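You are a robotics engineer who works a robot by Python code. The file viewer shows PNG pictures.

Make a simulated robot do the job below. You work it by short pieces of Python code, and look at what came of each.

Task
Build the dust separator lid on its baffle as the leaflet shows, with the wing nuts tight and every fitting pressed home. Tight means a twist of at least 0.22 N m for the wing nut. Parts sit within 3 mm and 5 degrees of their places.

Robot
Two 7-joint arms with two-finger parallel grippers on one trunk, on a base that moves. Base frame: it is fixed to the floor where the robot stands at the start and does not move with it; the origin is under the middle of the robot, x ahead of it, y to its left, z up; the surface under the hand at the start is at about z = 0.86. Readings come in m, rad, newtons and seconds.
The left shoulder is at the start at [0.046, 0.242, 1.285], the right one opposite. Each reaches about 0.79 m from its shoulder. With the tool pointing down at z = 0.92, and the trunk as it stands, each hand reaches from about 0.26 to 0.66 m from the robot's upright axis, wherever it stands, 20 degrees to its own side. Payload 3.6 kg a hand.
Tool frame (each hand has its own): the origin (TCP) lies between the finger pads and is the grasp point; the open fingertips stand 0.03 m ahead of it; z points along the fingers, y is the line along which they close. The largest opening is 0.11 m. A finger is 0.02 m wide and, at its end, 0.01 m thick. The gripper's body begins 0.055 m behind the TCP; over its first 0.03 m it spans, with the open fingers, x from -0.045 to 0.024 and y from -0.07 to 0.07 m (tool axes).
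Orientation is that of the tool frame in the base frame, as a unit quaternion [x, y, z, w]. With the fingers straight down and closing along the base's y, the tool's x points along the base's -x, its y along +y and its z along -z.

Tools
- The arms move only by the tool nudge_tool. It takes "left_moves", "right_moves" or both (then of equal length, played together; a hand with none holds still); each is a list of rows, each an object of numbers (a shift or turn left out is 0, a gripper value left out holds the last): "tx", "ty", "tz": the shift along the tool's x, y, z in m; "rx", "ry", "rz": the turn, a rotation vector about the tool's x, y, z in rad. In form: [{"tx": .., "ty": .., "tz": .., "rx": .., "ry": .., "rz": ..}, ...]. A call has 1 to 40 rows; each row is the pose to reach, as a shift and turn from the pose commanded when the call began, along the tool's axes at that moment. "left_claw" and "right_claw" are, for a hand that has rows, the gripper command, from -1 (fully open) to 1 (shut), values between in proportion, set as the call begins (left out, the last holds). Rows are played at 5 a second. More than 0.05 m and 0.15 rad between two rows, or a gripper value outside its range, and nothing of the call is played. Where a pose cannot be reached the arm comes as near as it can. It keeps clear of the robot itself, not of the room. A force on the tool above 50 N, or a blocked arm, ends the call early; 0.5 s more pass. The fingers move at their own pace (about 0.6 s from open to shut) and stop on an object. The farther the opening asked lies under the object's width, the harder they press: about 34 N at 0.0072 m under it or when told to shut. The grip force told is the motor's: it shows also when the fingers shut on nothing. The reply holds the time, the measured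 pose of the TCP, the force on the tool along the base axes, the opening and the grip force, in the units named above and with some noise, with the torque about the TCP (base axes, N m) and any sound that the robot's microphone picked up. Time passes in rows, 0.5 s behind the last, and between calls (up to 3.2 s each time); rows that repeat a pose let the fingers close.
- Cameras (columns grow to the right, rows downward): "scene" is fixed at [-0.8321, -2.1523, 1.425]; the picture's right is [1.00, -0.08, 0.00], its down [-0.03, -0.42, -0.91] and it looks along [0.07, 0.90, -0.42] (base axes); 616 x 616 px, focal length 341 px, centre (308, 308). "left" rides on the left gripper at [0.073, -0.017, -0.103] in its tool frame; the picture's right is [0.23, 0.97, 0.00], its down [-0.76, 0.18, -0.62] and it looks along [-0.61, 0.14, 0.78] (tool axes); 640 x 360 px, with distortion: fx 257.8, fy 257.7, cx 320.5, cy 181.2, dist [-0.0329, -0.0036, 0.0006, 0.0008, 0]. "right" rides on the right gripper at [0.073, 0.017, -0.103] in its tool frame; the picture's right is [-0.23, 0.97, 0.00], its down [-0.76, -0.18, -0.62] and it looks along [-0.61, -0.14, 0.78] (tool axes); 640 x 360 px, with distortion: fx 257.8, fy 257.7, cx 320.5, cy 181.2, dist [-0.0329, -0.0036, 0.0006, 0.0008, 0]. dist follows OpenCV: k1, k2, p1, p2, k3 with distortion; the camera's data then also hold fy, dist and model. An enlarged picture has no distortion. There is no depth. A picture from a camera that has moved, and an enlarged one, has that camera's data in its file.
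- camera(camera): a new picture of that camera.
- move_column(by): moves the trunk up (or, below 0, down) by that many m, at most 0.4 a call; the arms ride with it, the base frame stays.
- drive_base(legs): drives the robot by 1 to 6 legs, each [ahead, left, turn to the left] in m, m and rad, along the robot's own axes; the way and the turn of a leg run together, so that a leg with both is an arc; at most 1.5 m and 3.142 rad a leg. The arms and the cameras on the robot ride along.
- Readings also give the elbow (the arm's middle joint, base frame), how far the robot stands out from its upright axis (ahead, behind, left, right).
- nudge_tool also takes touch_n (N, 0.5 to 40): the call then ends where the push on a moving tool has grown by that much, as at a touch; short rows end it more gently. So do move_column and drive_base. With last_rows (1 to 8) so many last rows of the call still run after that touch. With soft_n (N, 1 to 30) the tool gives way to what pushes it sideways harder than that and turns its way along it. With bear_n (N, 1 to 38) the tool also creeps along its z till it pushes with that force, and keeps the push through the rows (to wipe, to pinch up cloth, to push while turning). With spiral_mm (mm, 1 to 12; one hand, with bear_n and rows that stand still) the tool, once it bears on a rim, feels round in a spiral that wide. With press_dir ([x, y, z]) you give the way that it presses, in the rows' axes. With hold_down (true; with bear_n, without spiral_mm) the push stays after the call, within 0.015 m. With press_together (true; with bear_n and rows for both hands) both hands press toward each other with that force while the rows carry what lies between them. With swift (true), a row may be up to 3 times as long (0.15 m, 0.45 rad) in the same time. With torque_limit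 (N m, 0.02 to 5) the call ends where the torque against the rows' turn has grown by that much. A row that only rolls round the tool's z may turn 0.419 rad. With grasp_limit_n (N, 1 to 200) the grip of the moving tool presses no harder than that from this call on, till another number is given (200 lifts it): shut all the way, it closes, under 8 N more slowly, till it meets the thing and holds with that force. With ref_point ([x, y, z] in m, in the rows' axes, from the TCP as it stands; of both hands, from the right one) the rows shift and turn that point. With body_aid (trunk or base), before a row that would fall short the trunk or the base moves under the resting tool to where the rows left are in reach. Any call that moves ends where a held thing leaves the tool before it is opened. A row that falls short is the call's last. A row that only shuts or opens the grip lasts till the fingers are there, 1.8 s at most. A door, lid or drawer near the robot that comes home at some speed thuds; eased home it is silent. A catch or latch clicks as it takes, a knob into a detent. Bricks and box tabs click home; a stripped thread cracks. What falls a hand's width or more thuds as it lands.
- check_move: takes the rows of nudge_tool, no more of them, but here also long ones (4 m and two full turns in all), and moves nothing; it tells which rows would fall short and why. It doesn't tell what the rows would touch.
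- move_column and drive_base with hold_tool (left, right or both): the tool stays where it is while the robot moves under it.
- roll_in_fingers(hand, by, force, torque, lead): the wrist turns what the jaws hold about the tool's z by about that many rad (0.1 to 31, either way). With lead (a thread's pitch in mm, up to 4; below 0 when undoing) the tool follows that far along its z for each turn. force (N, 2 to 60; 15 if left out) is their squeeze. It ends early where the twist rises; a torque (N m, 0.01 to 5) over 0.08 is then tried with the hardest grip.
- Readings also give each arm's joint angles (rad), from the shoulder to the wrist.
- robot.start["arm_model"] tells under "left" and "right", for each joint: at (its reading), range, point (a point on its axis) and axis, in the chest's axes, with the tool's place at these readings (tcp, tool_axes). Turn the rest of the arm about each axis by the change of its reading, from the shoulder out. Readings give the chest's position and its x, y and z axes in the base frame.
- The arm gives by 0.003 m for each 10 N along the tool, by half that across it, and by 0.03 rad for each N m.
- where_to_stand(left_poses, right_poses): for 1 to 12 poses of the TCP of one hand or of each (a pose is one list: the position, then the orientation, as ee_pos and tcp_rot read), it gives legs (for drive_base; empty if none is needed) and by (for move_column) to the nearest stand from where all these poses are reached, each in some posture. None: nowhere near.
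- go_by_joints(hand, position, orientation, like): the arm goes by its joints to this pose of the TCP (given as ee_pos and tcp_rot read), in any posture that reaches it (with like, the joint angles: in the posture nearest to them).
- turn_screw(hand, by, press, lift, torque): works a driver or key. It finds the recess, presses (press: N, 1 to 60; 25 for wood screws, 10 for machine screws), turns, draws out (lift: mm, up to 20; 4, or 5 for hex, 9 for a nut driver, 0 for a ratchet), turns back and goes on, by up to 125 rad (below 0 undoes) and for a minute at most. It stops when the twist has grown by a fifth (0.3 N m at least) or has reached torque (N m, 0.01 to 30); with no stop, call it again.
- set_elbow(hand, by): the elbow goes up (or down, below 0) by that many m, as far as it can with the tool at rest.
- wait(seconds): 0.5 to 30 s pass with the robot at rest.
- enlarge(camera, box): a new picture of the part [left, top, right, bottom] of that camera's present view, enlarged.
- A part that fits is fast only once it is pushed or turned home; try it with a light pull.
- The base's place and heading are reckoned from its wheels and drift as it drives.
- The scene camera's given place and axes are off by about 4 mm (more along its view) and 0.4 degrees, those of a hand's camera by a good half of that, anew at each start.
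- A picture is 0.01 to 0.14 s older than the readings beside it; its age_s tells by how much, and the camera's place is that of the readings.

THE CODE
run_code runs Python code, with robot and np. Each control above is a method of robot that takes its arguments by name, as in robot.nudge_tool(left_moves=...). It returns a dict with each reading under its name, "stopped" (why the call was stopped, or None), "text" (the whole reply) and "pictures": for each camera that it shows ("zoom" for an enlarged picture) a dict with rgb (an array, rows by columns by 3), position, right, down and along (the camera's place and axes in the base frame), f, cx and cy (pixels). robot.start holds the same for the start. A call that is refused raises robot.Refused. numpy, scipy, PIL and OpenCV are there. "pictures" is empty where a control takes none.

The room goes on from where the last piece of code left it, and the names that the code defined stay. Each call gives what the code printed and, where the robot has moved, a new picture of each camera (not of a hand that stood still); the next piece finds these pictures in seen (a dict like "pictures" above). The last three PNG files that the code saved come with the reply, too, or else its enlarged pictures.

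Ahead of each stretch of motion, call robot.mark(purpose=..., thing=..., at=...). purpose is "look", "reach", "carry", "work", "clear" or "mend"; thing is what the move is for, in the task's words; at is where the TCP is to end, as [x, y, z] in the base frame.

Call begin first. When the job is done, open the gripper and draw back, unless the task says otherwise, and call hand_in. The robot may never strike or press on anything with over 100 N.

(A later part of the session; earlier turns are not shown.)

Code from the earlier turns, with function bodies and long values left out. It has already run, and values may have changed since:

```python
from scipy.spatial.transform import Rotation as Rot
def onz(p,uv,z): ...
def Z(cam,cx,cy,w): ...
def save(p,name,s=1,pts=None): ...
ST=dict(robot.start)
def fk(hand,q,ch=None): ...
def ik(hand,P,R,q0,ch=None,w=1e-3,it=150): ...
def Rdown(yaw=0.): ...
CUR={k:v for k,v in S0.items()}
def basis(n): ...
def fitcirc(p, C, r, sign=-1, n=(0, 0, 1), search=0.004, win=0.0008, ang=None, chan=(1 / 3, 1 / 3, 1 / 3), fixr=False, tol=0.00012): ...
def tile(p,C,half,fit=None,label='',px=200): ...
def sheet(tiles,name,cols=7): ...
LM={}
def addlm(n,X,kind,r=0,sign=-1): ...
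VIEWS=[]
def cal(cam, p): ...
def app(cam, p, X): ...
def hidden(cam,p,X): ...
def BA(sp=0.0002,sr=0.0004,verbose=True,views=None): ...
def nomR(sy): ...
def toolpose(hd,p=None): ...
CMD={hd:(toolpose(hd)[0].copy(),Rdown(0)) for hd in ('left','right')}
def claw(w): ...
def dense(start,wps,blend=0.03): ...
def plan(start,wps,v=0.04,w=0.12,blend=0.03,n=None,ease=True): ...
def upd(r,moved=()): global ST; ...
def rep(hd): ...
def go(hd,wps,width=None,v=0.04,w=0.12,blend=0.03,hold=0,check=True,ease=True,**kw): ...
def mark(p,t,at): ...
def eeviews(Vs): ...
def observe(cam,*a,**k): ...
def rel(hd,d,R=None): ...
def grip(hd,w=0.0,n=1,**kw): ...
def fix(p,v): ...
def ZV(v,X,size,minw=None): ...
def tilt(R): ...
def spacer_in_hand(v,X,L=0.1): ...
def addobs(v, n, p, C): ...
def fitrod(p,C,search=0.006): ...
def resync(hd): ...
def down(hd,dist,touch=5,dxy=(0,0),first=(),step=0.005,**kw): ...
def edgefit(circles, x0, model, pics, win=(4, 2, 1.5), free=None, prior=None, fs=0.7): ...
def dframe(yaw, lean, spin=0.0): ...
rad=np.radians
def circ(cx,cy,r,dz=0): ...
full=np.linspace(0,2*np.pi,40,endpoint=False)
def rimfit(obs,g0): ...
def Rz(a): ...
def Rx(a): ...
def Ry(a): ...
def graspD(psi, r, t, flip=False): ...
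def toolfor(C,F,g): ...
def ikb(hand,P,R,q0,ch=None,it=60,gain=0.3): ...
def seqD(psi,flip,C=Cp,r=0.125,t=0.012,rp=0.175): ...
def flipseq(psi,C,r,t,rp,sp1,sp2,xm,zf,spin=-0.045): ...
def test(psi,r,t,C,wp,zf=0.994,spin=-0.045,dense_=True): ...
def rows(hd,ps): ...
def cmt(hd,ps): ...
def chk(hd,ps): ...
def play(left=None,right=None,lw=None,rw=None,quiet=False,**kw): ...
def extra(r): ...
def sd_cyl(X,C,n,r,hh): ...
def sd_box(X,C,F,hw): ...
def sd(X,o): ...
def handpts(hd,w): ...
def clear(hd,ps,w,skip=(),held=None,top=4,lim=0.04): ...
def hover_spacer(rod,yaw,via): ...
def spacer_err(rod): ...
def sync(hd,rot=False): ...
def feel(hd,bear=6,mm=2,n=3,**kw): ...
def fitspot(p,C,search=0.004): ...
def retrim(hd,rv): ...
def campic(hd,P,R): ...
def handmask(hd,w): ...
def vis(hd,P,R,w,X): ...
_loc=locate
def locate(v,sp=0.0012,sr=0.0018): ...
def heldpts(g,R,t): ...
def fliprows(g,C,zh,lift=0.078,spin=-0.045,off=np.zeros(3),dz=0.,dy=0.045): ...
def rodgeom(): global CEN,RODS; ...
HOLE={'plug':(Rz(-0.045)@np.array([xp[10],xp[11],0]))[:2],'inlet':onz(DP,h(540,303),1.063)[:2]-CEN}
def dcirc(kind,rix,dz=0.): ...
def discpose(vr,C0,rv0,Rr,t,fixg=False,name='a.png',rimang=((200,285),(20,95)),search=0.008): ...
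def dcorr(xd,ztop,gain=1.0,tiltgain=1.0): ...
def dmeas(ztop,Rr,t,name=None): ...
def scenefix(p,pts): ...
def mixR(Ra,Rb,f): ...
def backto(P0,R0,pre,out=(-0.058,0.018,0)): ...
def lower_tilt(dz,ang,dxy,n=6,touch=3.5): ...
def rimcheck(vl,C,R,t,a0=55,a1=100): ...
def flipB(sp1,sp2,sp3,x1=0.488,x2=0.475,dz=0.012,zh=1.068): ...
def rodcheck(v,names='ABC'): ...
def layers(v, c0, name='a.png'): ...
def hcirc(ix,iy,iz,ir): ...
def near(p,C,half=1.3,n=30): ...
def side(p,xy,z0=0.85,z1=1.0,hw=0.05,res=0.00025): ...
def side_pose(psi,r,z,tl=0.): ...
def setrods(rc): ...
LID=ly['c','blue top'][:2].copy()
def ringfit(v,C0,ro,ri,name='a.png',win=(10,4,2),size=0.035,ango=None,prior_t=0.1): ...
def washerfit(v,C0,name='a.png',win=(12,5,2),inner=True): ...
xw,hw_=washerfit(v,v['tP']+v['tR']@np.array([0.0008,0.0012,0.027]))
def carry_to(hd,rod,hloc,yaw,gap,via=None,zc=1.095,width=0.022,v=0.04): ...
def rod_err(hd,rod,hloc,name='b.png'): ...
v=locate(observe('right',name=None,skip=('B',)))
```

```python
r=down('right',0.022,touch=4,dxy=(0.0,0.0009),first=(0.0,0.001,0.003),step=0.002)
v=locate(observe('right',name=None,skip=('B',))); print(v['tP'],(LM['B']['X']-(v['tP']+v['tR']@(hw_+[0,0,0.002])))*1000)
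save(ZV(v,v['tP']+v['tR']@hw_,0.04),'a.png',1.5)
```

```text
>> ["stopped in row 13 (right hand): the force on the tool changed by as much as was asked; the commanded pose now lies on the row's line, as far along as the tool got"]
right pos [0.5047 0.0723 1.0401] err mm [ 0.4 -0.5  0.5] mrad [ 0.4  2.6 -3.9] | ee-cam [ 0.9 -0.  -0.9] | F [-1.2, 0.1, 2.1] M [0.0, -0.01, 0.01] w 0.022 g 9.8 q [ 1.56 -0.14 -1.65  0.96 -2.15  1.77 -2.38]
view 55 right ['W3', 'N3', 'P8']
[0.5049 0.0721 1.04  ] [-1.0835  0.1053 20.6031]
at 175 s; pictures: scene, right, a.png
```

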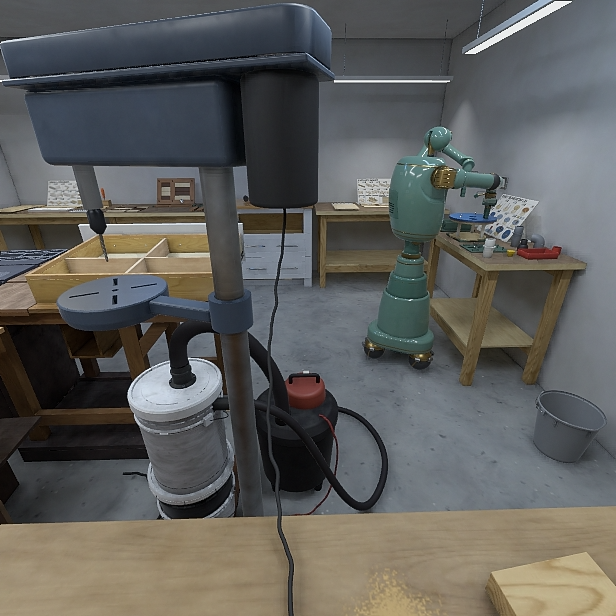

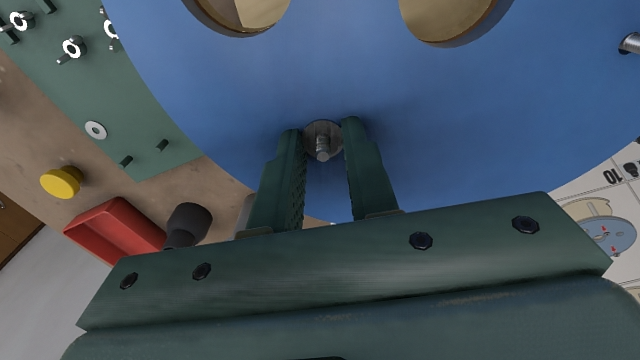

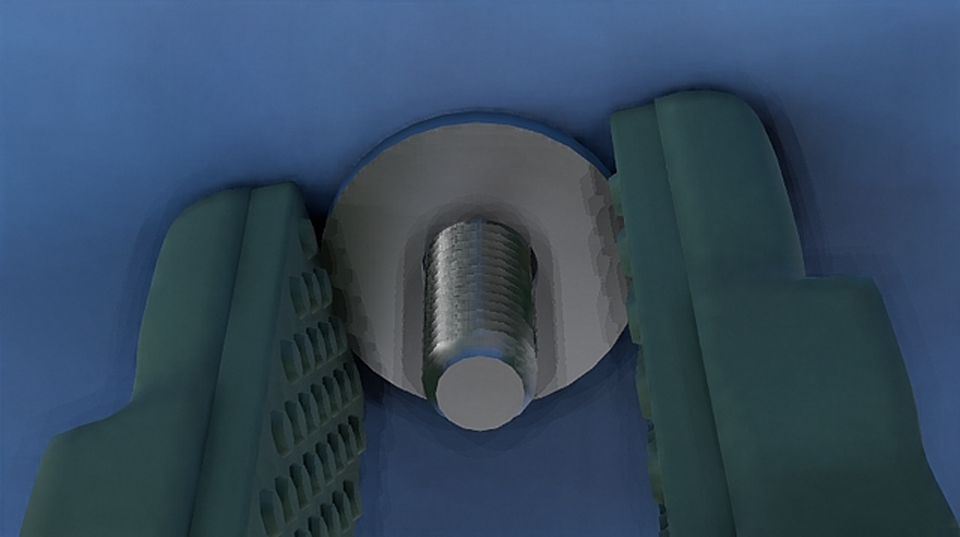

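```python
def to_part(hd,xy,z,yaw,width,via=None,thing='washer',zg=None):
    P0,R0=CMD[hd]; R=Rdown(yaw); tgt=np.r_[xy,z]
    d=np.array(xy)-LID; e=LID+d/np.linalg.norm(d)*0.2
    w=[(np.r_[P0[:2],max(P0[2],1.09)],R0),(np.r_[e if via is None else via,1.085],mixR(R0,R,0.8)),(np.r_[xy,z+0.06],R),(tgt,R)]
    ps=plan(CMD[hd],w,blend=0.03); ps+=[ps[-1]]*2; clear(hd,ps[1:],width,skip=('bench',))
    if not chk(hd,ps): raise RuntimeError('reach')
    mark('reach',thing,np.r_[xy,zg or z]); play(**{hd:ps,hd[0]+'w':width})
def pick_washer(hd,n):
    v=locate(observe(hd,name=None)); e=LM[n]['X']-(v['tP']+v['tR']@TOFF[hd]); print('to washer',e*1000)
    gap=v['tP'][2]-0.8983
    r=down(hd,gap+0.004,touch=2.5,dxy=e[:2]*0.7,first=(gap*0.4,gap*0.7,gap-0.002),step=0.001)
    if not r['stopped']: raise RuntimeError('no touch')
    v=locate(observe(hd,name=None)); e=LM[n]['X']-(v['tP']+v['tR']@TOFF[hd]); print('at tray',v['tP'],e*1000)
    if np.hypot(*e[:2])>0.003 or abs(v['tP'][2]-0.8985)>0.0015: raise RuntimeError('off')
    grip(hd,0.0,n=2,grasp_limit_n=8); LM[n]['on']=False
    if not 0.02<ST[hd+'_width']<0.025: raise RuntimeError('grip')
TOFF={'right':np.array([0,0.0011,0]),'left':np.array([0,-0.0003,0])}
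mark('clear','washer',CMD['right'][0]+[0,0,0.05]); grip('right',0.034,quiet=True)
to_part('right',LM['W3']['X'][:2],0.913,-0.2,0.034,zg=0.899)
pick_washer('right','W3')
mark('carry','washer',np.r_[LM['A']['X'][:2],1.041])
carry_to('right','A',hw_+[0,0,0.002],-0.2,0.004,via=(0.41,-0.02))
v=locate(observe('right',name=None,skip=('A',)))
xw,hw_=washerfit(v,v['tP']+v['tR']@hw_,inner=False)
v,e,f=rod_err('right','A',hw_+[0,0,0.002])
```

```text
clearance [('rodB', 'finger', 20, 0), ('blue', 'finger', 37, 0)]
right pos [ 0.4498 -0.1959  0.9132] err mm [-1.3 -0.1  0.2] mrad [ 0.4  3.5 -4.7] | ee-cam [-0.3 -0.8 -0.5] | F [-1.0, 0.2, 0.1] M [0.03, 0.01, -0.01] w 0.0339 g 0.1 q [ 1.32  0.68 -1.73  1.66 -2.29  1.47 -2.32]
view 56 right ['W1', 'W3', 'P8']
to washer [  0.7305   0.1373 -42.1291]
>> ["stopped in row 7 (right hand): the force on the tool changed by as much as was asked; the commanded pose now lies on the row's line, as far along as the tool got"]
right pos [ 0.4504 -0.1974  0.8985] err mm [-1.1 -1.7  0.2] mrad [-0.4  1.1 -4. ] | ee-cam [ 0.1  1.4 -0.4] | F [-1.1, -0.3, 0.7] M [-0.03, 0.03, 0.01] w 0.0339 g 0.1 q [ 1.3   0.67 -1.74  1.63 -2.29  1.44 -2.32]
view 57 right ['W1', 'W3', 'P7', 'P8']
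at tray [ 0.4503 -0.1969  0.8982] [  0.5225   0.0462 -27.1414]
right pos [ 0.4487 -0.1957  0.8988] err mm [-2.8  0.   0.5] mrad [ 1.3  1.1 -0.8] | ee-cam [ 1.7 -0.1 -0.2] | F [1.8, 0.1, 2.3] M [0.0, -0.01, 0.02] w 0.0221 g 9.6 q [ 1.3   0.67 -1.74  1.63 -2.3   1.44 -2.31]
clearance [('rodA', 'finger', 6, 15), ('blue', 'finger', 23, 15)]
right pos [0.3692 0.1401 1.0671] err mm [-0.8 -1.4  2.6] mrad [-2.   3.  -2.3] | ee-cam [-0.6  1.4 -0.6] | F [-0.2, 0.8, -0.3] M [0.01, -0.01, 0.02] w 0.022 g 9.2 q [ 1.59 -0.21 -1.63  1.37 -2.18  1.83 -1.93]
view 58 right ['N1', 'N3', 'P5', 'P6', 'P7', 'P8']
n 34 inl 0.79 med 0.33
washer top in tool mm [-0.42  1.44 28.07] tilt mrad [-20.  12.] ri 4.3
view 59 right ['N1', 'N3', 'P5', 'P6', 'P7', 'P8']
rod seen-known [-1.27 -4.12  0.  ] 0.21 known-held [-0.35  1.33 -5.29] tilt [-1.   3.3]
at 185 s; pictures: scene, right, a.png, b.png
```

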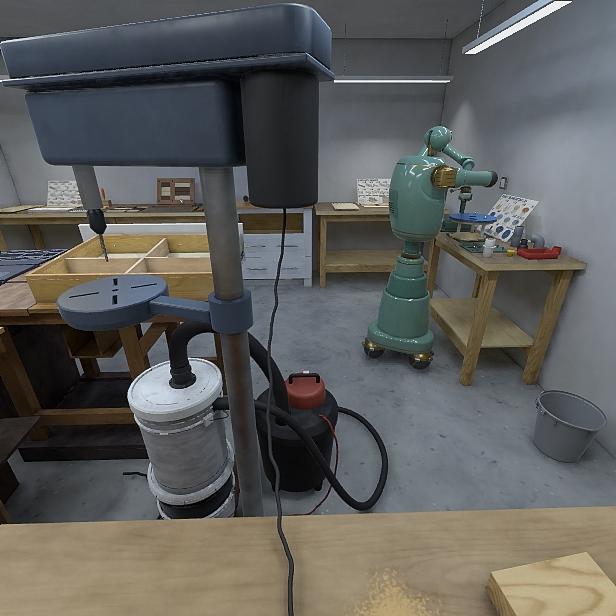

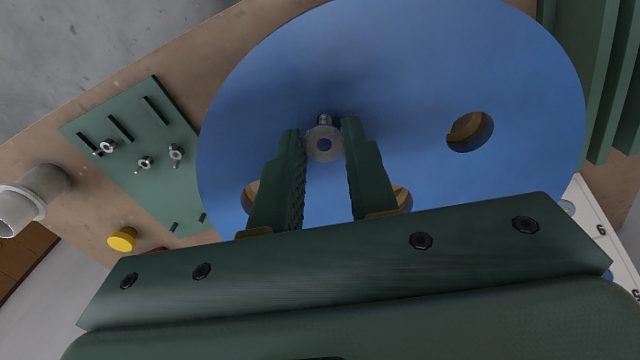

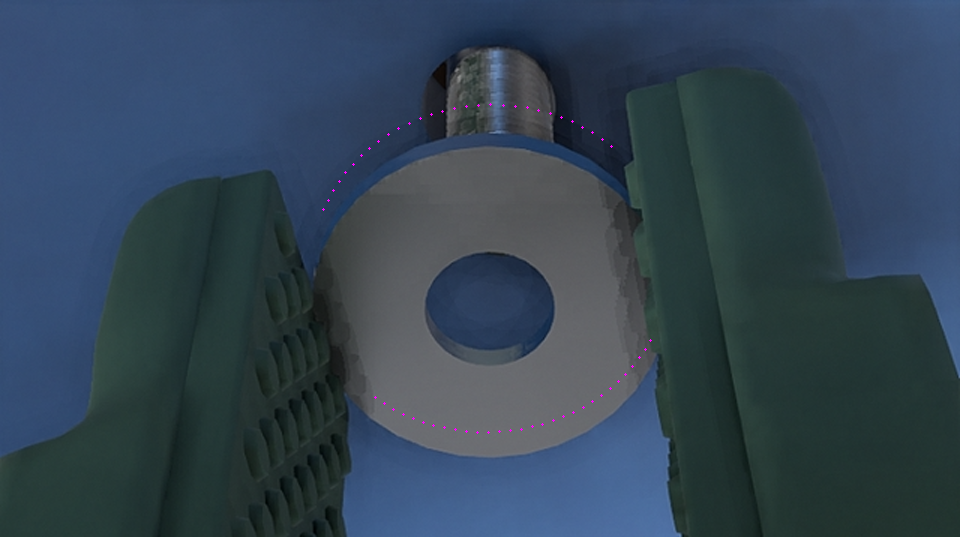

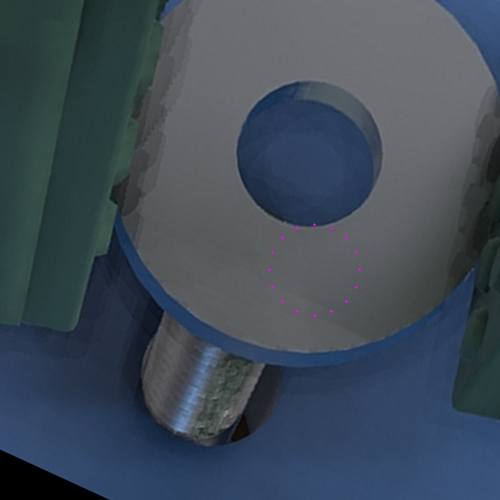

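```python
def washer_seat(v,hd):
    C0=v['tP']+v['tR']@(TOFF[hd]+[0,0,0.0274]); p=ZV(v,C0,0.035)
    f=fitcirc(p,C0,0.012,0,search=0.005,fixr=True); print('coarse',((f['C']-C0)*1000).round(1),f['q'])
    return washerfit(v,f['C'],win=(10,5,2))[1]
hw_=washer_seat(v,'right')
e=LM['A']['X']-(v['tP']+v['tR']@(hw_+[0,0,0.002])); print(e*1000)
```

```text
coarse [ 2.  -0.4  0. ] 0.7777777777777778
n 112 inl 0.99 med 0.05
washer top in tool mm [-2.1   1.09 27.45] tilt mrad [3. 1.] ri 4.39
[-1.9252  2.0156 -5.9058]
at 185 s; pictures: a.png
```

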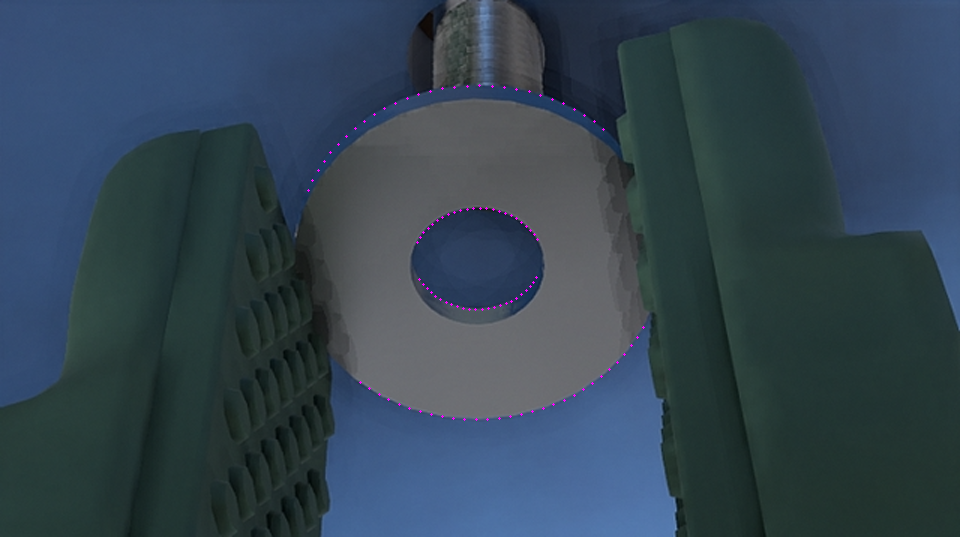

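```python
def seat_err(hd,rod,hloc):
    v=locate(observe(hd,name=None,skip=(rod,))); e=LM[rod]['X']-(v['tP']+v['tR']@hloc); print('rod-held',(e*1000).round(2)); return v,e
def lower_washer(hd,rod,e):
    hl=hw_+[0,0,0.002]
    if np.hypot(*e[:2])>0.0012:
        go(hd,[rel(hd,(e[0]*0.8,e[1]*0.7,min(0,e[2]+0.004)))],v=0.002,hold=1); v,e=seat_err(hd,rod,hl)
    g=-e[2]
    r=down(hd,g+0.024,touch=3.5,dxy=e[:2]*0.5,first=(max(g-0.002,0.001),g,g+0.0015,g+0.003),step=0.002)
    v,e=seat_err(hd,rod,hl); save(ZV(v,v['tP']+v['tR']@hw_,0.04),'a.png',1.5); return e
e=lower_washer('right','A',e)
```

```text
right pos [0.369  0.1403 1.0634] err mm [ 0.6 -2.5  0.8] mrad [-0.5  5.3 -3.8] | ee-cam [-1.1  1.5 -0.6] | F [-0.2, 0.3, -0.4] M [-0.02, 0.01, 0.0] w 0.022 g 8.9 q [ 1.58 -0.21 -1.62  1.37 -2.21  1.84 -1.94]
view 60 right ['N1', 'N3', 'P5', 'P6', 'P8']
rod-held [-2.1   1.33 -2.63]
>> ["stopped in row 10 (right hand): the force on the tool changed by as much as was asked; the commanded pose now lies on the row's line, as far along as the tool got"]
right pos [0.3659 0.1435 1.0516] err mm [-1.5 -0.  -0. ] mrad [-2.   1.8 -3.2] | ee-cam [ 1.1 -1.2  0.1] | F [0.0, -0.8, 0.3] M [-0.04, -0.05, 0.03] w 0.022 g 8.7 q [ 1.56 -0.22 -1.64  1.36 -2.22  1.82 -1.92]
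view 61 right ['N1', 'N3', 'P5', 'P6', 'P7', 'P8']
rod-held [-0.03 -0.83  9.19]
at 189 s; pictures: scene, right, a.png
```

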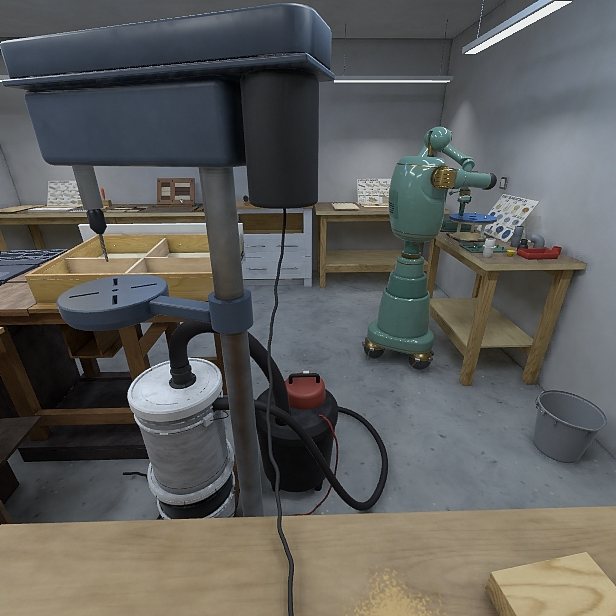

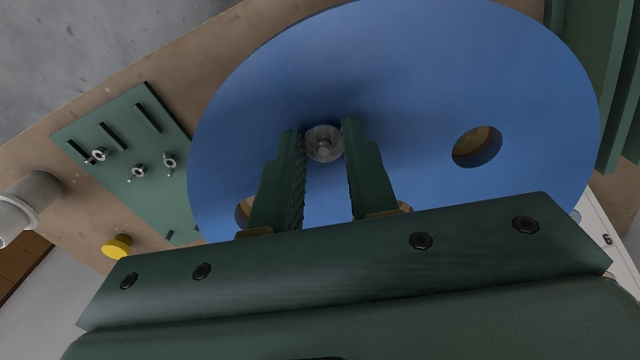

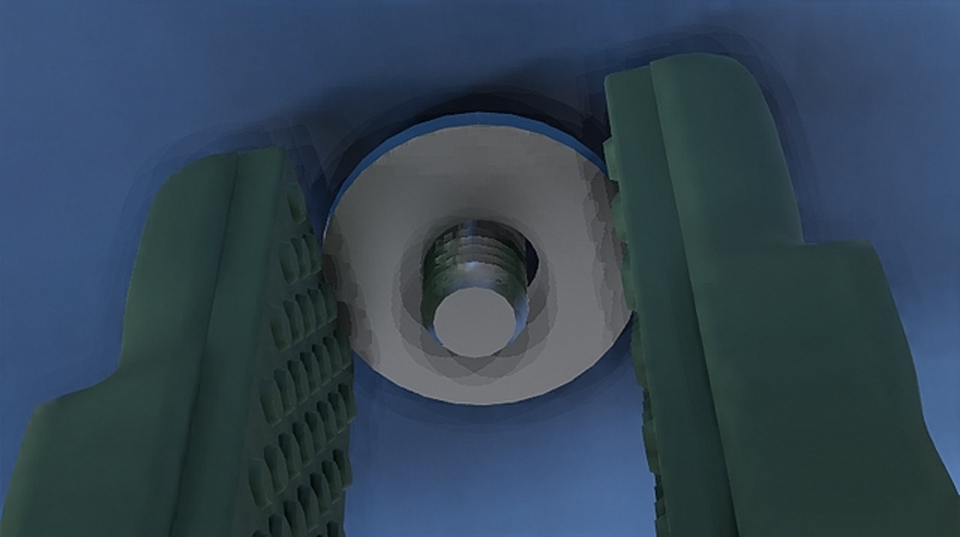

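```python
r=down('right',0.015,touch=5,dxy=(0.0,-0.0005),first=(0.001,),step=0.002)
v,e=seat_err('right','A',hw_+[0,0,0.002])
if e[2]>0.0185:
    PARKR=(np.array([0.39,-0.3,1.14]),Rdown(-0.2))
    mark('clear','washer',PARKR[0]); grip('right',0.034,quiet=True)
    go('right',[rel('right',(0,0,0.06)),PARKR],blend=0.03,quiet=True)
    W1=LM['W1']['X']; R=Rdown(rad(80))
    w=[((0.465,0.17,1.13),Rdown(rad(125))),((0.46,-0.06,1.09),R),(np.r_[W1[:2],0.98],R),(np.r_[W1[:2],0.913],R)]
    ps=plan(CMD['left'],w,blend=0.04); ps+=[ps[-1]]*2; clear('left',ps,0.034,skip=('bench',),top=6)
    if chk('left',ps+[(np.r_[W1[:2],0.897],R)]):
        mark('reach','washer',np.r_[W1[:2],0.899]); play(left=ps); print(ST['left_elbow'])
        v=locate(observe('left',name='a.png')); print((W1-v['tP'])*1000)
```

```text
>> ["stopped in row 8 (right hand): the force on the tool changed by as much as was asked; the commanded pose now lies on the row's line, as far along as the tool got"]
right pos [0.3665 0.1427 1.0393] err mm [-0.9 -0.3 -0.2] mrad [-0.3  2.6 -3.5] | ee-cam [0.3 0.4 0.4] | F [-0.6, -1.1, 1.9] M [0.0, 0.04, 0.02] w 0.022 g 8.9 q [ 1.53 -0.22 -1.65  1.35 -2.22  1.8  -1.92]
view 62 right ['N1', 'N3', 'P5', 'P6', 'P8']
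rod-held [ 0.14 -0.33 20.82]
clearance [('blue', 'body', 38, 16)]
left hand would fall short: row 8, 9, 10, 11, 12, 13, 14, 15, 16, 17, 18, 19, 20, 21, 22 (row 8: joint 1, 2 at its end (1 is at the shoulder); short by 0.018 m and 0.07 rad; another posture of the arm reaches the last pose; with body_aid the robot looks for a
at 195 s; pictures: scene, right, 1412_zoom.png, 1413_zoom.png, 1414_zoom.png
```

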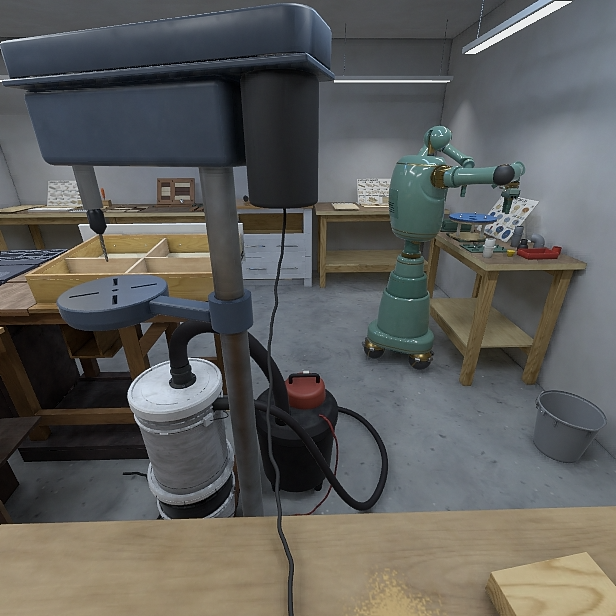

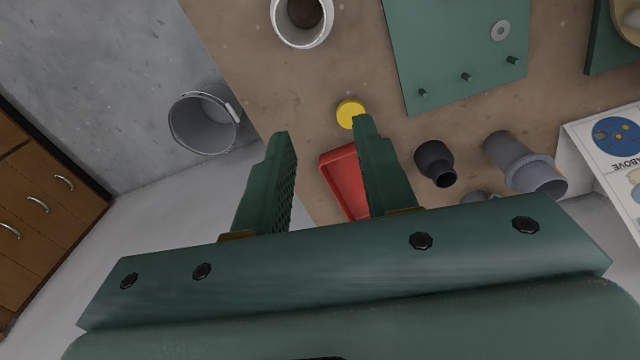

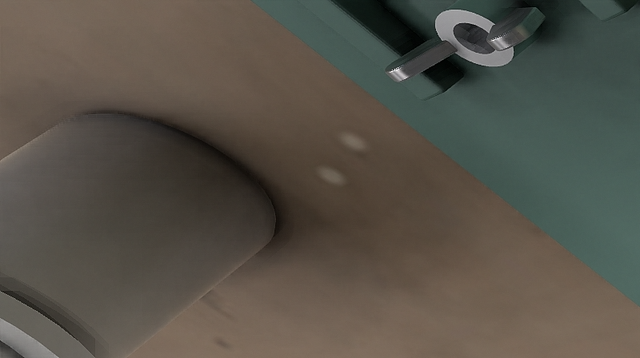

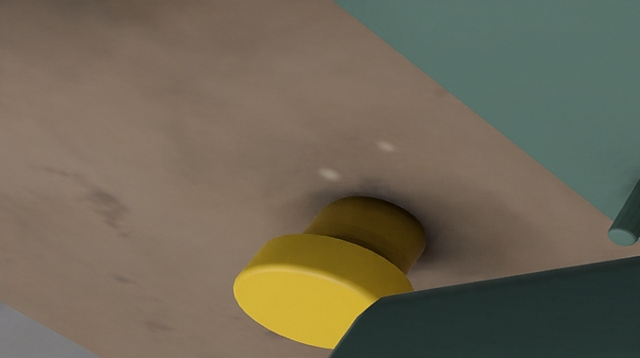

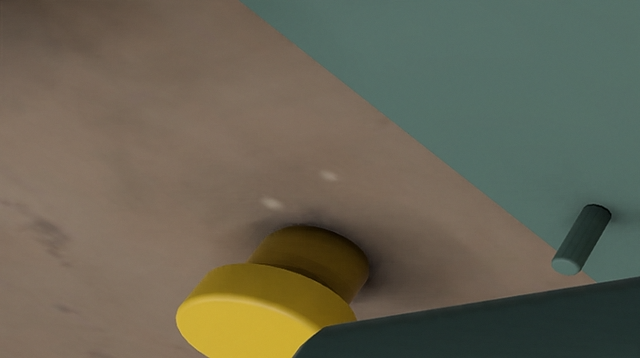

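```python
Rw=Rdown(rad(80)); q0=np.array(ST['left_joint angles'])
def simj(hd,q0,q1,w):
    ps=[fk(hd,q0+(q1-q0)*f)[:2] for f in np.linspace(0,1,21)]
    for f,(P,R) in list(zip(np.linspace(0,1,21),ps))[::3]: print('  ',P.round(3),R[:,2].round(2),fk(hd,q0+(q1-q0)*f)[2][3].round(2))
    clear(hd,ps,w,lim=0.1)
for tg in ([0.45,0.0,1.16],[0.44,0.1,1.17]):
    q1,e1,e2=ik('left',np.array(tg),Rw,[1.75,0.33,-1.65,1.43,-2.06,1.87,-1.3]); print(tg,q1.round(2),e1); simj('left',q0,q1,0.034)
```

```text
[0.45, 0.0, 1.16] [ 1.79  0.19 -1.58  1.52 -2.06  1.94 -1.05] 4.304647001124367e-06
   [0.45  0.329 1.15 ] [ 0. -0. -1.] [0.21 0.43 1.48]
   [0.417 0.458 1.174] [ 0.12 -0.09 -0.99] [0.12 0.51 1.44]
   [0.385 0.493 1.126] [ 0.17 -0.29 -0.94] [0.07 0.55 1.35]
   [0.401 0.43  1.065] [ 0.13 -0.52 -0.84] [0.09 0.55 1.25]
   [0.444 0.303 1.05 ] [-0.02 -0.64 -0.77] [0.17 0.51 1.19]
   [0.467 0.161 1.083] [-0.18 -0.56 -0.81] [0.27 0.44 1.2 ]
   [0.46  0.048 1.131] [-0.17 -0.27 -0.95] [0.34 0.34 1.27]
clearance [('blue', 'finger', 0, 12), ('ply', 'finger', 20, 12), ('rodC', 'finger', 33, 14), ('rodB', 'finger', 46, 16)]
[0.44, 0.1, 1.17] [ 1.82  0.5  -1.59  1.77 -2.04  1.96 -1.11] 8.370800288715372e-06
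   [0.45  0.329 1.15 ] [ 0. -0. -1.] [0.21 0.43 1.48]
   [0.412 0.447 1.18 ] [ 0.1  -0.06 -0.99] [0.12 0.5  1.46]
   [0.375 0.483 1.147] [ 0.13 -0.23 -0.96] [0.07 0.54 1.38]
   [0.379 0.439 1.098] [ 0.11 -0.43 -0.89] [0.07 0.55 1.29]
   [0.411 0.34  1.08 ] [ 0.   -0.55 -0.83] [0.14 0.54 1.23]
   [0.436 0.227 1.102] [-0.12 -0.5  -0.86] [0.23 0.49 1.23]
   [0.441 0.137 1.142] [-0.12 -0.25 -0.96] [0.3  0.42 1.28]
clearance [('blue', 'finger', 33, 13), ('ply', 'finger', 53, 13), ('rodC', 'finger', 66, 15), ('rodA', 'finger', 78, 16)]
at 195 s; pictures: none, as the robot has not moved
```

```python
tg=np.array([0.44,0.08,1.25]); q1,e1,e2=ik('left',tg,Rw,[2.0,0.45,-1.65,1.7,-1.95,2.1,-1.3]); print(q1.round(2),e1); simj('left',q0,q1,0.034)
mark('reach','washer',np.r_[W1[:2],0.899])
try:
    r=robot.go_by_joints(hand='left',position=[float(x) for x in tg],orientation=[float(x) for x in Rot.from_matrix(Rw).as_quat()],like=[float(x) for x in q1]); upd(r); extra(r)
    CMD['left']=(tg,Rw); rep('left'); print(ST['left_elbow'],ST['time_s'])
except robot.Refused as ex: print('refused',ex)
```

```text
[ 2.    0.41 -1.58  1.64 -1.94  2.08 -1.2 ] 5.886325526417028e-06
   [0.45  0.329 1.15 ] [ 0. -0. -1.] [0.21 0.43 1.48]
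   [0.415 0.449 1.19 ] [ 0.12 -0.09 -0.99] [0.12 0.5  1.46]
   [0.383 0.484 1.164] [ 0.18 -0.29 -0.94] [0.06 0.54 1.38]
   [0.395 0.435 1.124] [ 0.15 -0.51 -0.85] [0.08 0.55 1.29]
   [0.433 0.33  1.123] [ 0.02 -0.64 -0.77] [0.15 0.53 1.23]
   [0.456 0.213 1.163] [-0.13 -0.56 -0.82] [0.25 0.48 1.25]
   [0.45  0.119 1.216] [-0.13 -0.27 -0.95] [0.31 0.4  1.33]
clearance [('blue', 'finger', 77, 12), ('rodC', 'finger', 92, 14), ('ply', 'finger', 98, 12)]
left pos [0.4406 0.08   1.2503] err mm [0.6 0.  0.3] mrad [1.  4.1 1.2] | ee-cam [-1.5 -0.3 -2. ] | F [0.4, -0.1, -0.4] M [0.0, -0.01, 0.01] w 0.0342 g 0.0 q [ 1.98  0.41 -1.58  1.64 -1.94  2.07 -1.2 ]
[0.3202, 0.3387, 1.3994] 199.8
at 200 s; pictures: scene, left
```

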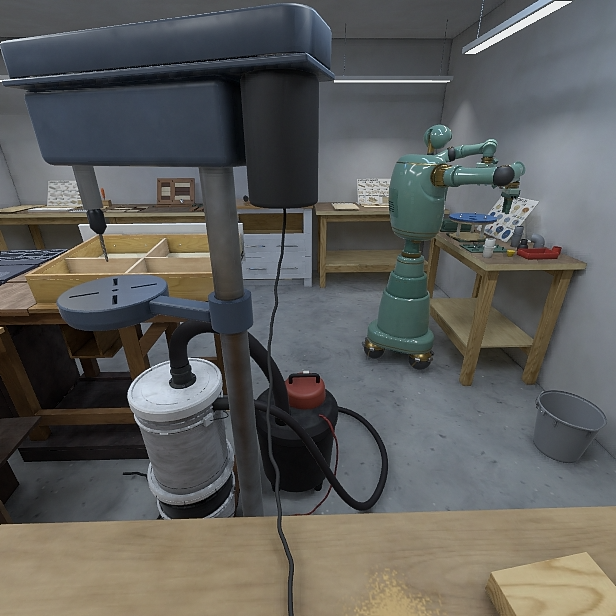

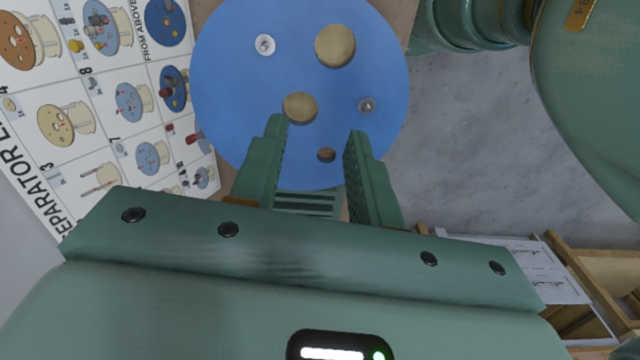

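```python
for n,c,r_ in (('Hc',(0,0),0.0256),('Hi',HOLE['inlet'],0.0256),('Hp',HOLE['plug'],0.01562)): addlm(n,np.r_[LID+np.array(c),1.0111],'c',r_,0)
v=locate(observe('left',name=None)); V63=v
LEAF2=[fix(Z('left',165,32,110),v),fix(Z('left',110,110,220),v)]
save(np.rot90(LEAF2[1]['rgb'],-1),'b.png',1.6)
w=[(np.r_[W1[:2]+[0,0.01],1.09],Rw),(np.r_[W1[:2],0.98],Rw),(np.r_[W1[:2],0.913],Rw)]
ps=plan(CMD['left'],w,blend=0.05); ps+=[ps[-1]]*2; clear('left',ps,0.034,skip=('bench',),top=6)
if chk('left',ps+[(np.r_[W1[:2],0.897],Rw)]):
    play(left=ps); print(ST['left_elbow'])
    v=locate(observe('left',name='a.png')); print((W1-v['tP'])*1000)
```

```text
view 63 left ['A', 'B', 'P3', 'Hc', 'Hi', 'Hp']
drop (np.float64(0.0035640667997671005), 'P3')
clearance [('blue', 'body', 38, 9)]
left pos [ 0.4586 -0.083   0.9145] err mm [-1.1 -0.4  1.5] mrad [ 1.9 -0.9 -0. ] | ee-cam [-1.1 -0.6 -1.8] | F [1.5, 0.6, -0.4] M [-0.03, 0.01, -0.03] w 0.0342 g 0.0 q [ 1.31 -0.18 -1.78  0.94 -2.18  1.5  -1.  ]
[0.3263, 0.1571, 1.1987]
view 64 left ['W1', 'N1', 'N3', 'P2']
[  1.8087   0.6241 -42.8242]
at 203 s; pictures: scene, left, b.png, a.png
```

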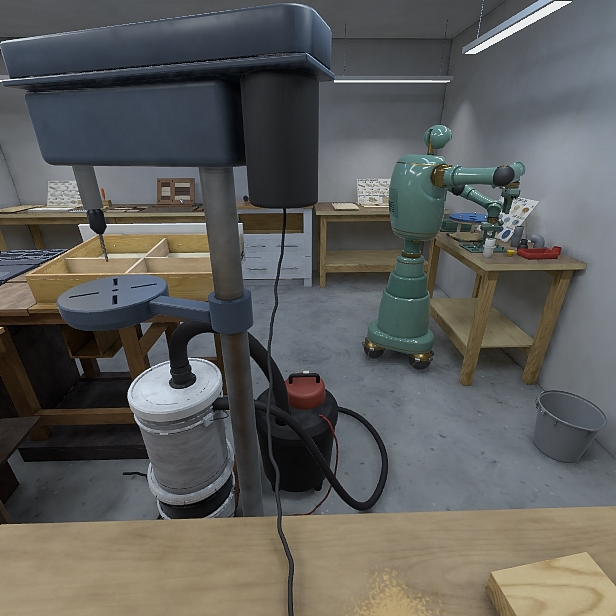

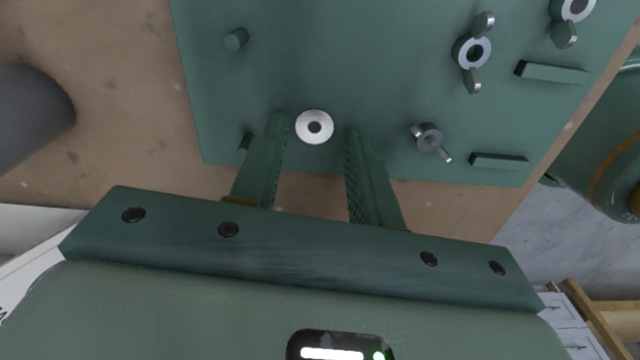

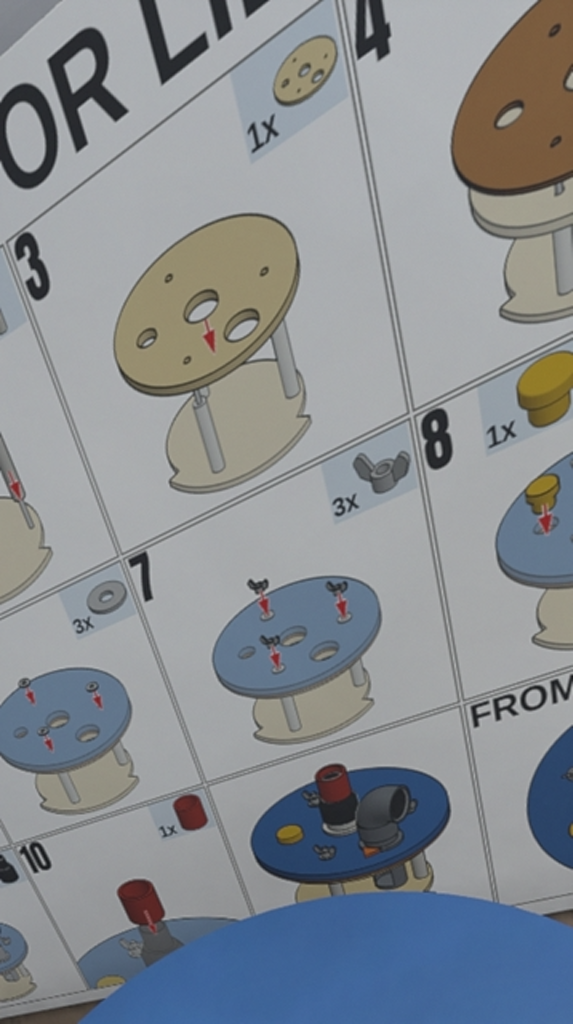

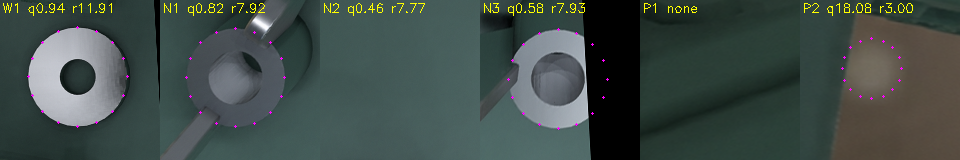

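```python
pf=fix(CUR['left'],v)
print(onz(pf,(472,50),0.879),LM['N2']['X'],onz(pf,(428,137),0.879),LM['N1']['X'],onz(pf,(578,8),0.879),LM['N3']['X'])
ts=[]
for i in (0,26,47,49,50,53,56,58,62,64):
    vv=VIEWS[i]; _loc(vv); ts.append(tile(fix(vv['full'],vv),np.array([0.39,-0.125,0.879]),0.075,None,str(i),260))
sheet(ts,'a.png',5)
save(ZV(v,onz(pf,(472,50),0.879),0.05),'b.png',1.5)
```

```text
[ 0.383  -0.1339  0.879 ] [ 0.4097 -0.1374  0.8789] [ 0.3901 -0.0841  0.879 ] [ 0.388  -0.0814  0.8789] [ 0.3391 -0.1566  0.879 ] [ 0.3393 -0.1581  0.879 ]
at 203 s; pictures: a.png, b.png
```

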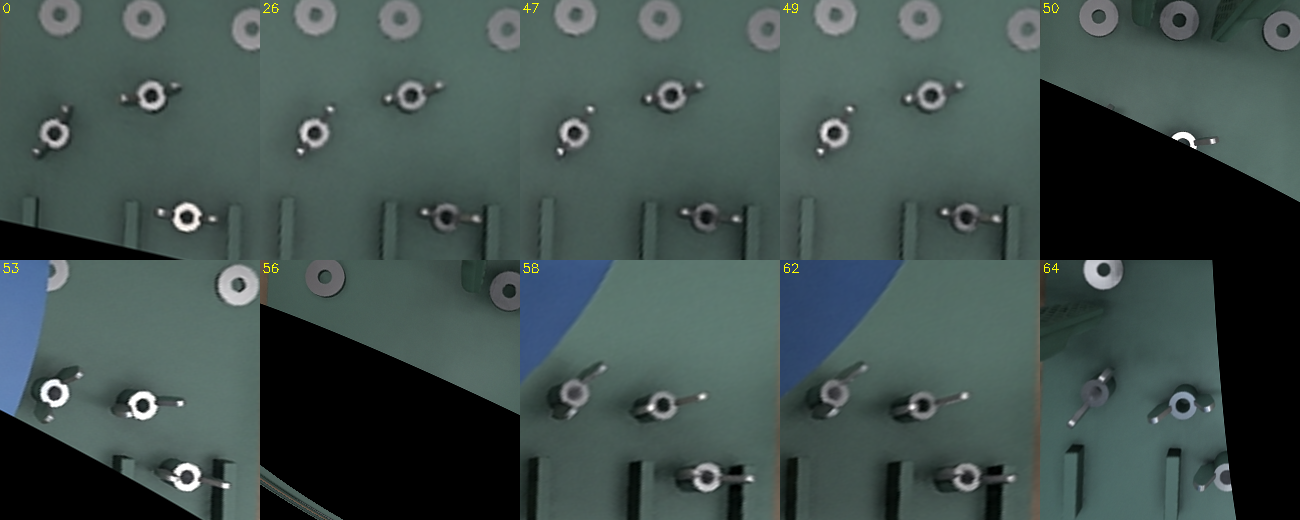

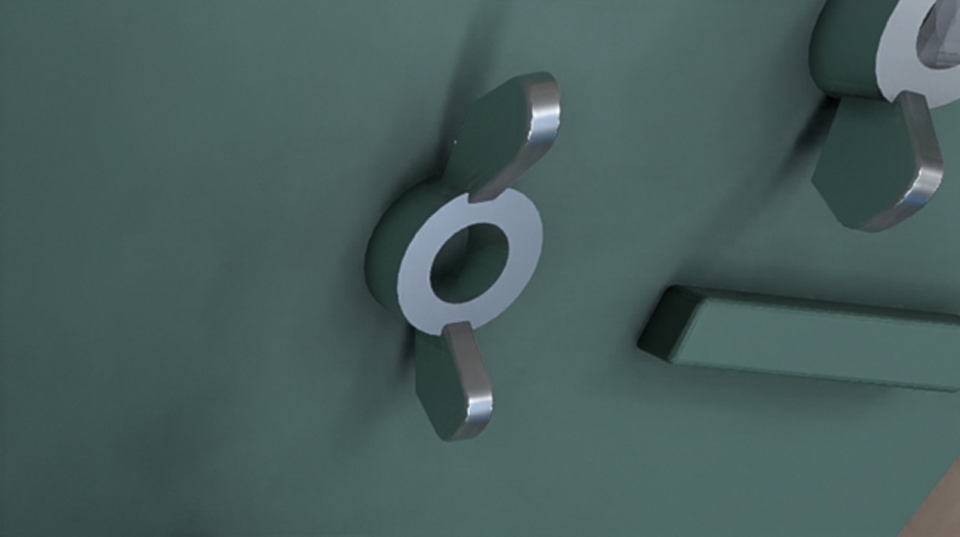

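```python
def remeasure(v,n,X0,r_):
    p=ZV(v,X0,0.04); f=fitcirc(p,X0,r_,-1,search=0.004); LM[n]['X']=f['C']; print(n,f['C'],f['r'],f['q'])
    for vv in VIEWS: vv['ob'].pop(n,None)
remeasure(v,'N2',np.array([0.383,-0.1339,0.8789]),0.008)
NUTP=[ZV(v,LM[n]['X']+[0,0,0.003],0.05) for n in ('N1','N2')]
pick_washer('left','W1')
mark('carry','washer',np.r_[LM['C']['X'][:2],1.041])
go('left',[rel('left',(0,0,0.02))],v=0.008,quiet=True) if False else None
hw_=np.array([0,-0.0003,0.0274])
carry_to('left','C',hw_+[0,0,0.002],rad(80),0.004,via=(0.47,0.03),zc=1.1)
v=locate(observe('left',name='b.png',skip=('C',)))
hw_=washer_seat(v,'left')
e=LM['C']['X']-(v['tP']+v['tR']@(hw_+[0,0,0.002])); print(e*1000)
```

```text
N2 [ 0.3809 -0.1325  0.8789] 0.007993960430662068 0.8444444444444444
view 65 left ['W1', 'N1', 'N2', 'N3', 'P2']
to washer [  1.5124   0.6747 -42.8229]
>> ["stopped in row 8 (left hand): the force on the tool changed by as much as was asked; the commanded pose now lies on the row's line, as far along as the tool got"]
left pos [ 0.4618 -0.082   0.8984] err mm [1.  0.1 0.2] mrad [ 1.6 -0.6  0.2] | ee-cam [ 0.5 -1.4 -0.4] | F [-0.2, 0.6, 2.0] M [0.03, -0.01, 0.02] w 0.0339 g 0.1 q [ 1.28 -0.21 -1.79  0.86 -2.18  1.47 -1.03]
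view 66 left ['W1', 'N1', 'N2']
at tray [ 0.4613 -0.082   0.8981] [ -1.9597  -0.5086 -27.0366]
left pos [ 0.4617 -0.0822  0.8984] err mm [ 1.  -0.1  0.2] mrad [1.3 0.1 0.3] | ee-cam [ 0.5 -1.5 -0.4] | F [-0.9, 1.1, 1.0] M [-0.01, 0.04, -0.06] w 0.0239 g 6.0 q [ 1.28 -0.21 -1.79  0.86 -2.18  1.47 -1.03]
clearance [('rodC', 'finger', 7, 14), ('blue', 'finger', 23, 14), ('blue', 'body', 37, 1)]
left pos [0.516  0.2303 1.0652] err mm [0.2 2.2 0.7] mrad [2.5 0.4 0.5] | ee-cam [ 1.6 -0.2 -0.4] | F [0.3, -0.1, -0.2] M [0.0, -0.02, 0.02] w 0.0238 g 5.9 q [ 1.68  0.69 -1.77  1.53 -2.04  1.68 -1.42]
view 67 left ['Hp']
coarse [-0.4 -0.6  0. ] 0.8888888888888888
n 111 inl 1.0 med 0.06
washer top in tool mm [ 0.63 -0.03 27.41] tilt mrad [-0.  4.] ri 4.38
[ 0.6136 -1.0583 -4.6738]
at 210 s; pictures: scene, left, b.png, a.png
```

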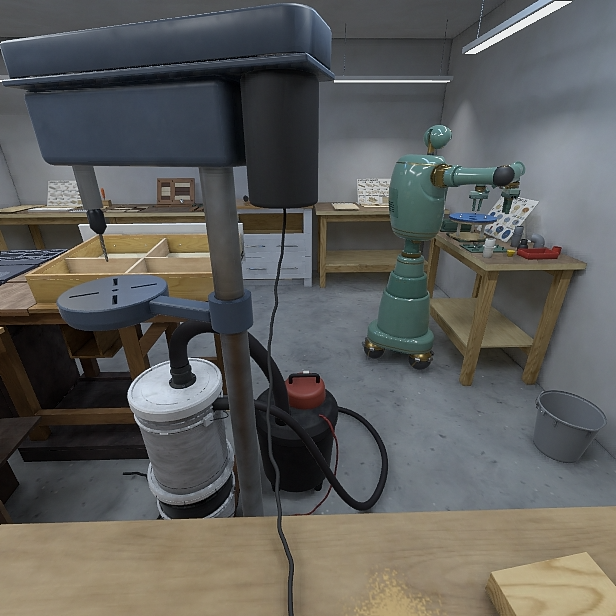

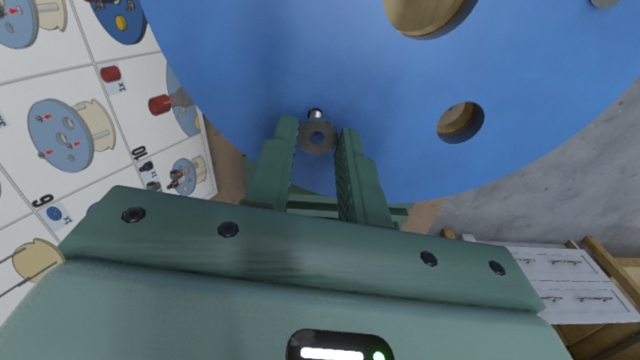

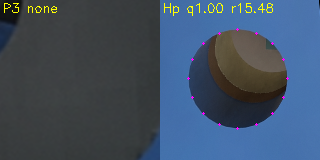

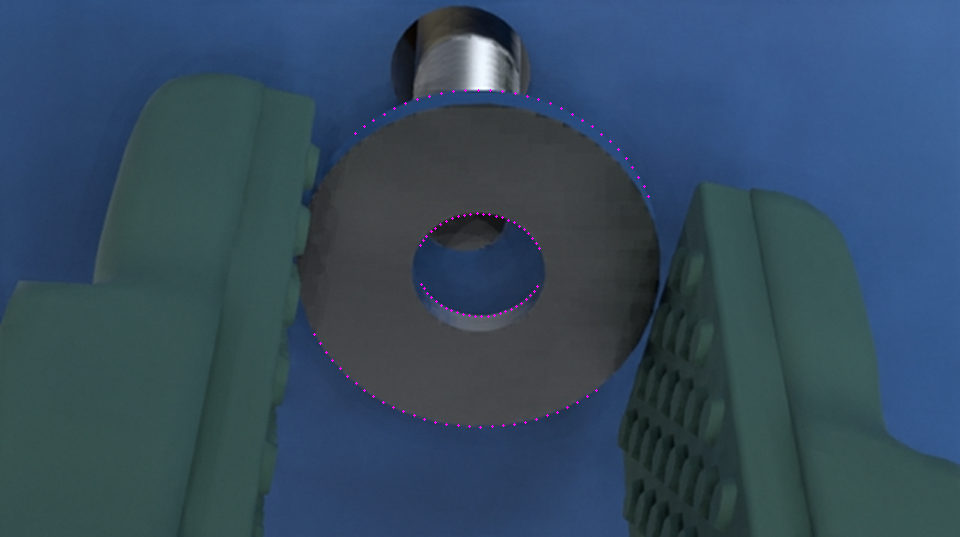

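```python
p=ZV(v,LM['C']['X'],0.035); a0=np.arctan2(*(LM['C']['X']-v['cp'])[[1,0]])
f=fitcirc(p,LM['C']['X'],0.0029,0,search=0,win=0.0008,ang=a0+np.linspace(-0.9,0.9,30),fixr=True); print(None if not f else ((f['C']-LM['C']['X'])*1000,f['q']))
f2=fitcirc(p,np.r_[LID+RODS[2],1.0111],0.00517,0,search=0,win=0.001,ang=a0+np.pi+np.linspace(-1.7,1.7,40),fixr=True); print((f2['C'][:2]-LID-RODS[2])*1000,f2['q'])
e=e+np.r_[f2['C'][:2]-LID-RODS[2],0]; print(e*1000)
g=-e[2]
r=down('left',g+0.024,touch=4.5,dxy=e[:2]*0.6,first=(0.001,g-0.002,g,g+0.0015,g+0.003),step=0.002)
v,e=seat_err('left','C',hw_+[0,0,0.002]); save(ZV(v,v['tP']+v['tR']@hw_,0.04),'a.png',1.5)
```

```text
(array([0.4187, 0.2399, 0.    ]), np.float64(1.0))
[0.2867 0.1707] 0.8
[ 0.9003 -0.8876 -4.6738]
>> ["stopped in row 16 (left hand): the force on the tool changed by as much as was asked; the commanded pose now lies on the row's line, as far along as the tool got"]
left pos [0.5161 0.2277 1.0402] err mm [-0.3  0.1  0.2] mrad [0.6 0.1 0.7] | ee-cam [-0.4 -1.6 -0.3] | F [-0.9, 0.3, 2.2] M [-0.01, -0.03, -0.01] w 0.0235 g 5.5 q [ 1.63  0.68 -1.78  1.51 -2.05  1.63 -1.4 ]
view 68 left ['Hp']
rod-held [ 0.27  0.75 19.97]
at 214 s; pictures: scene, left, a.png
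```

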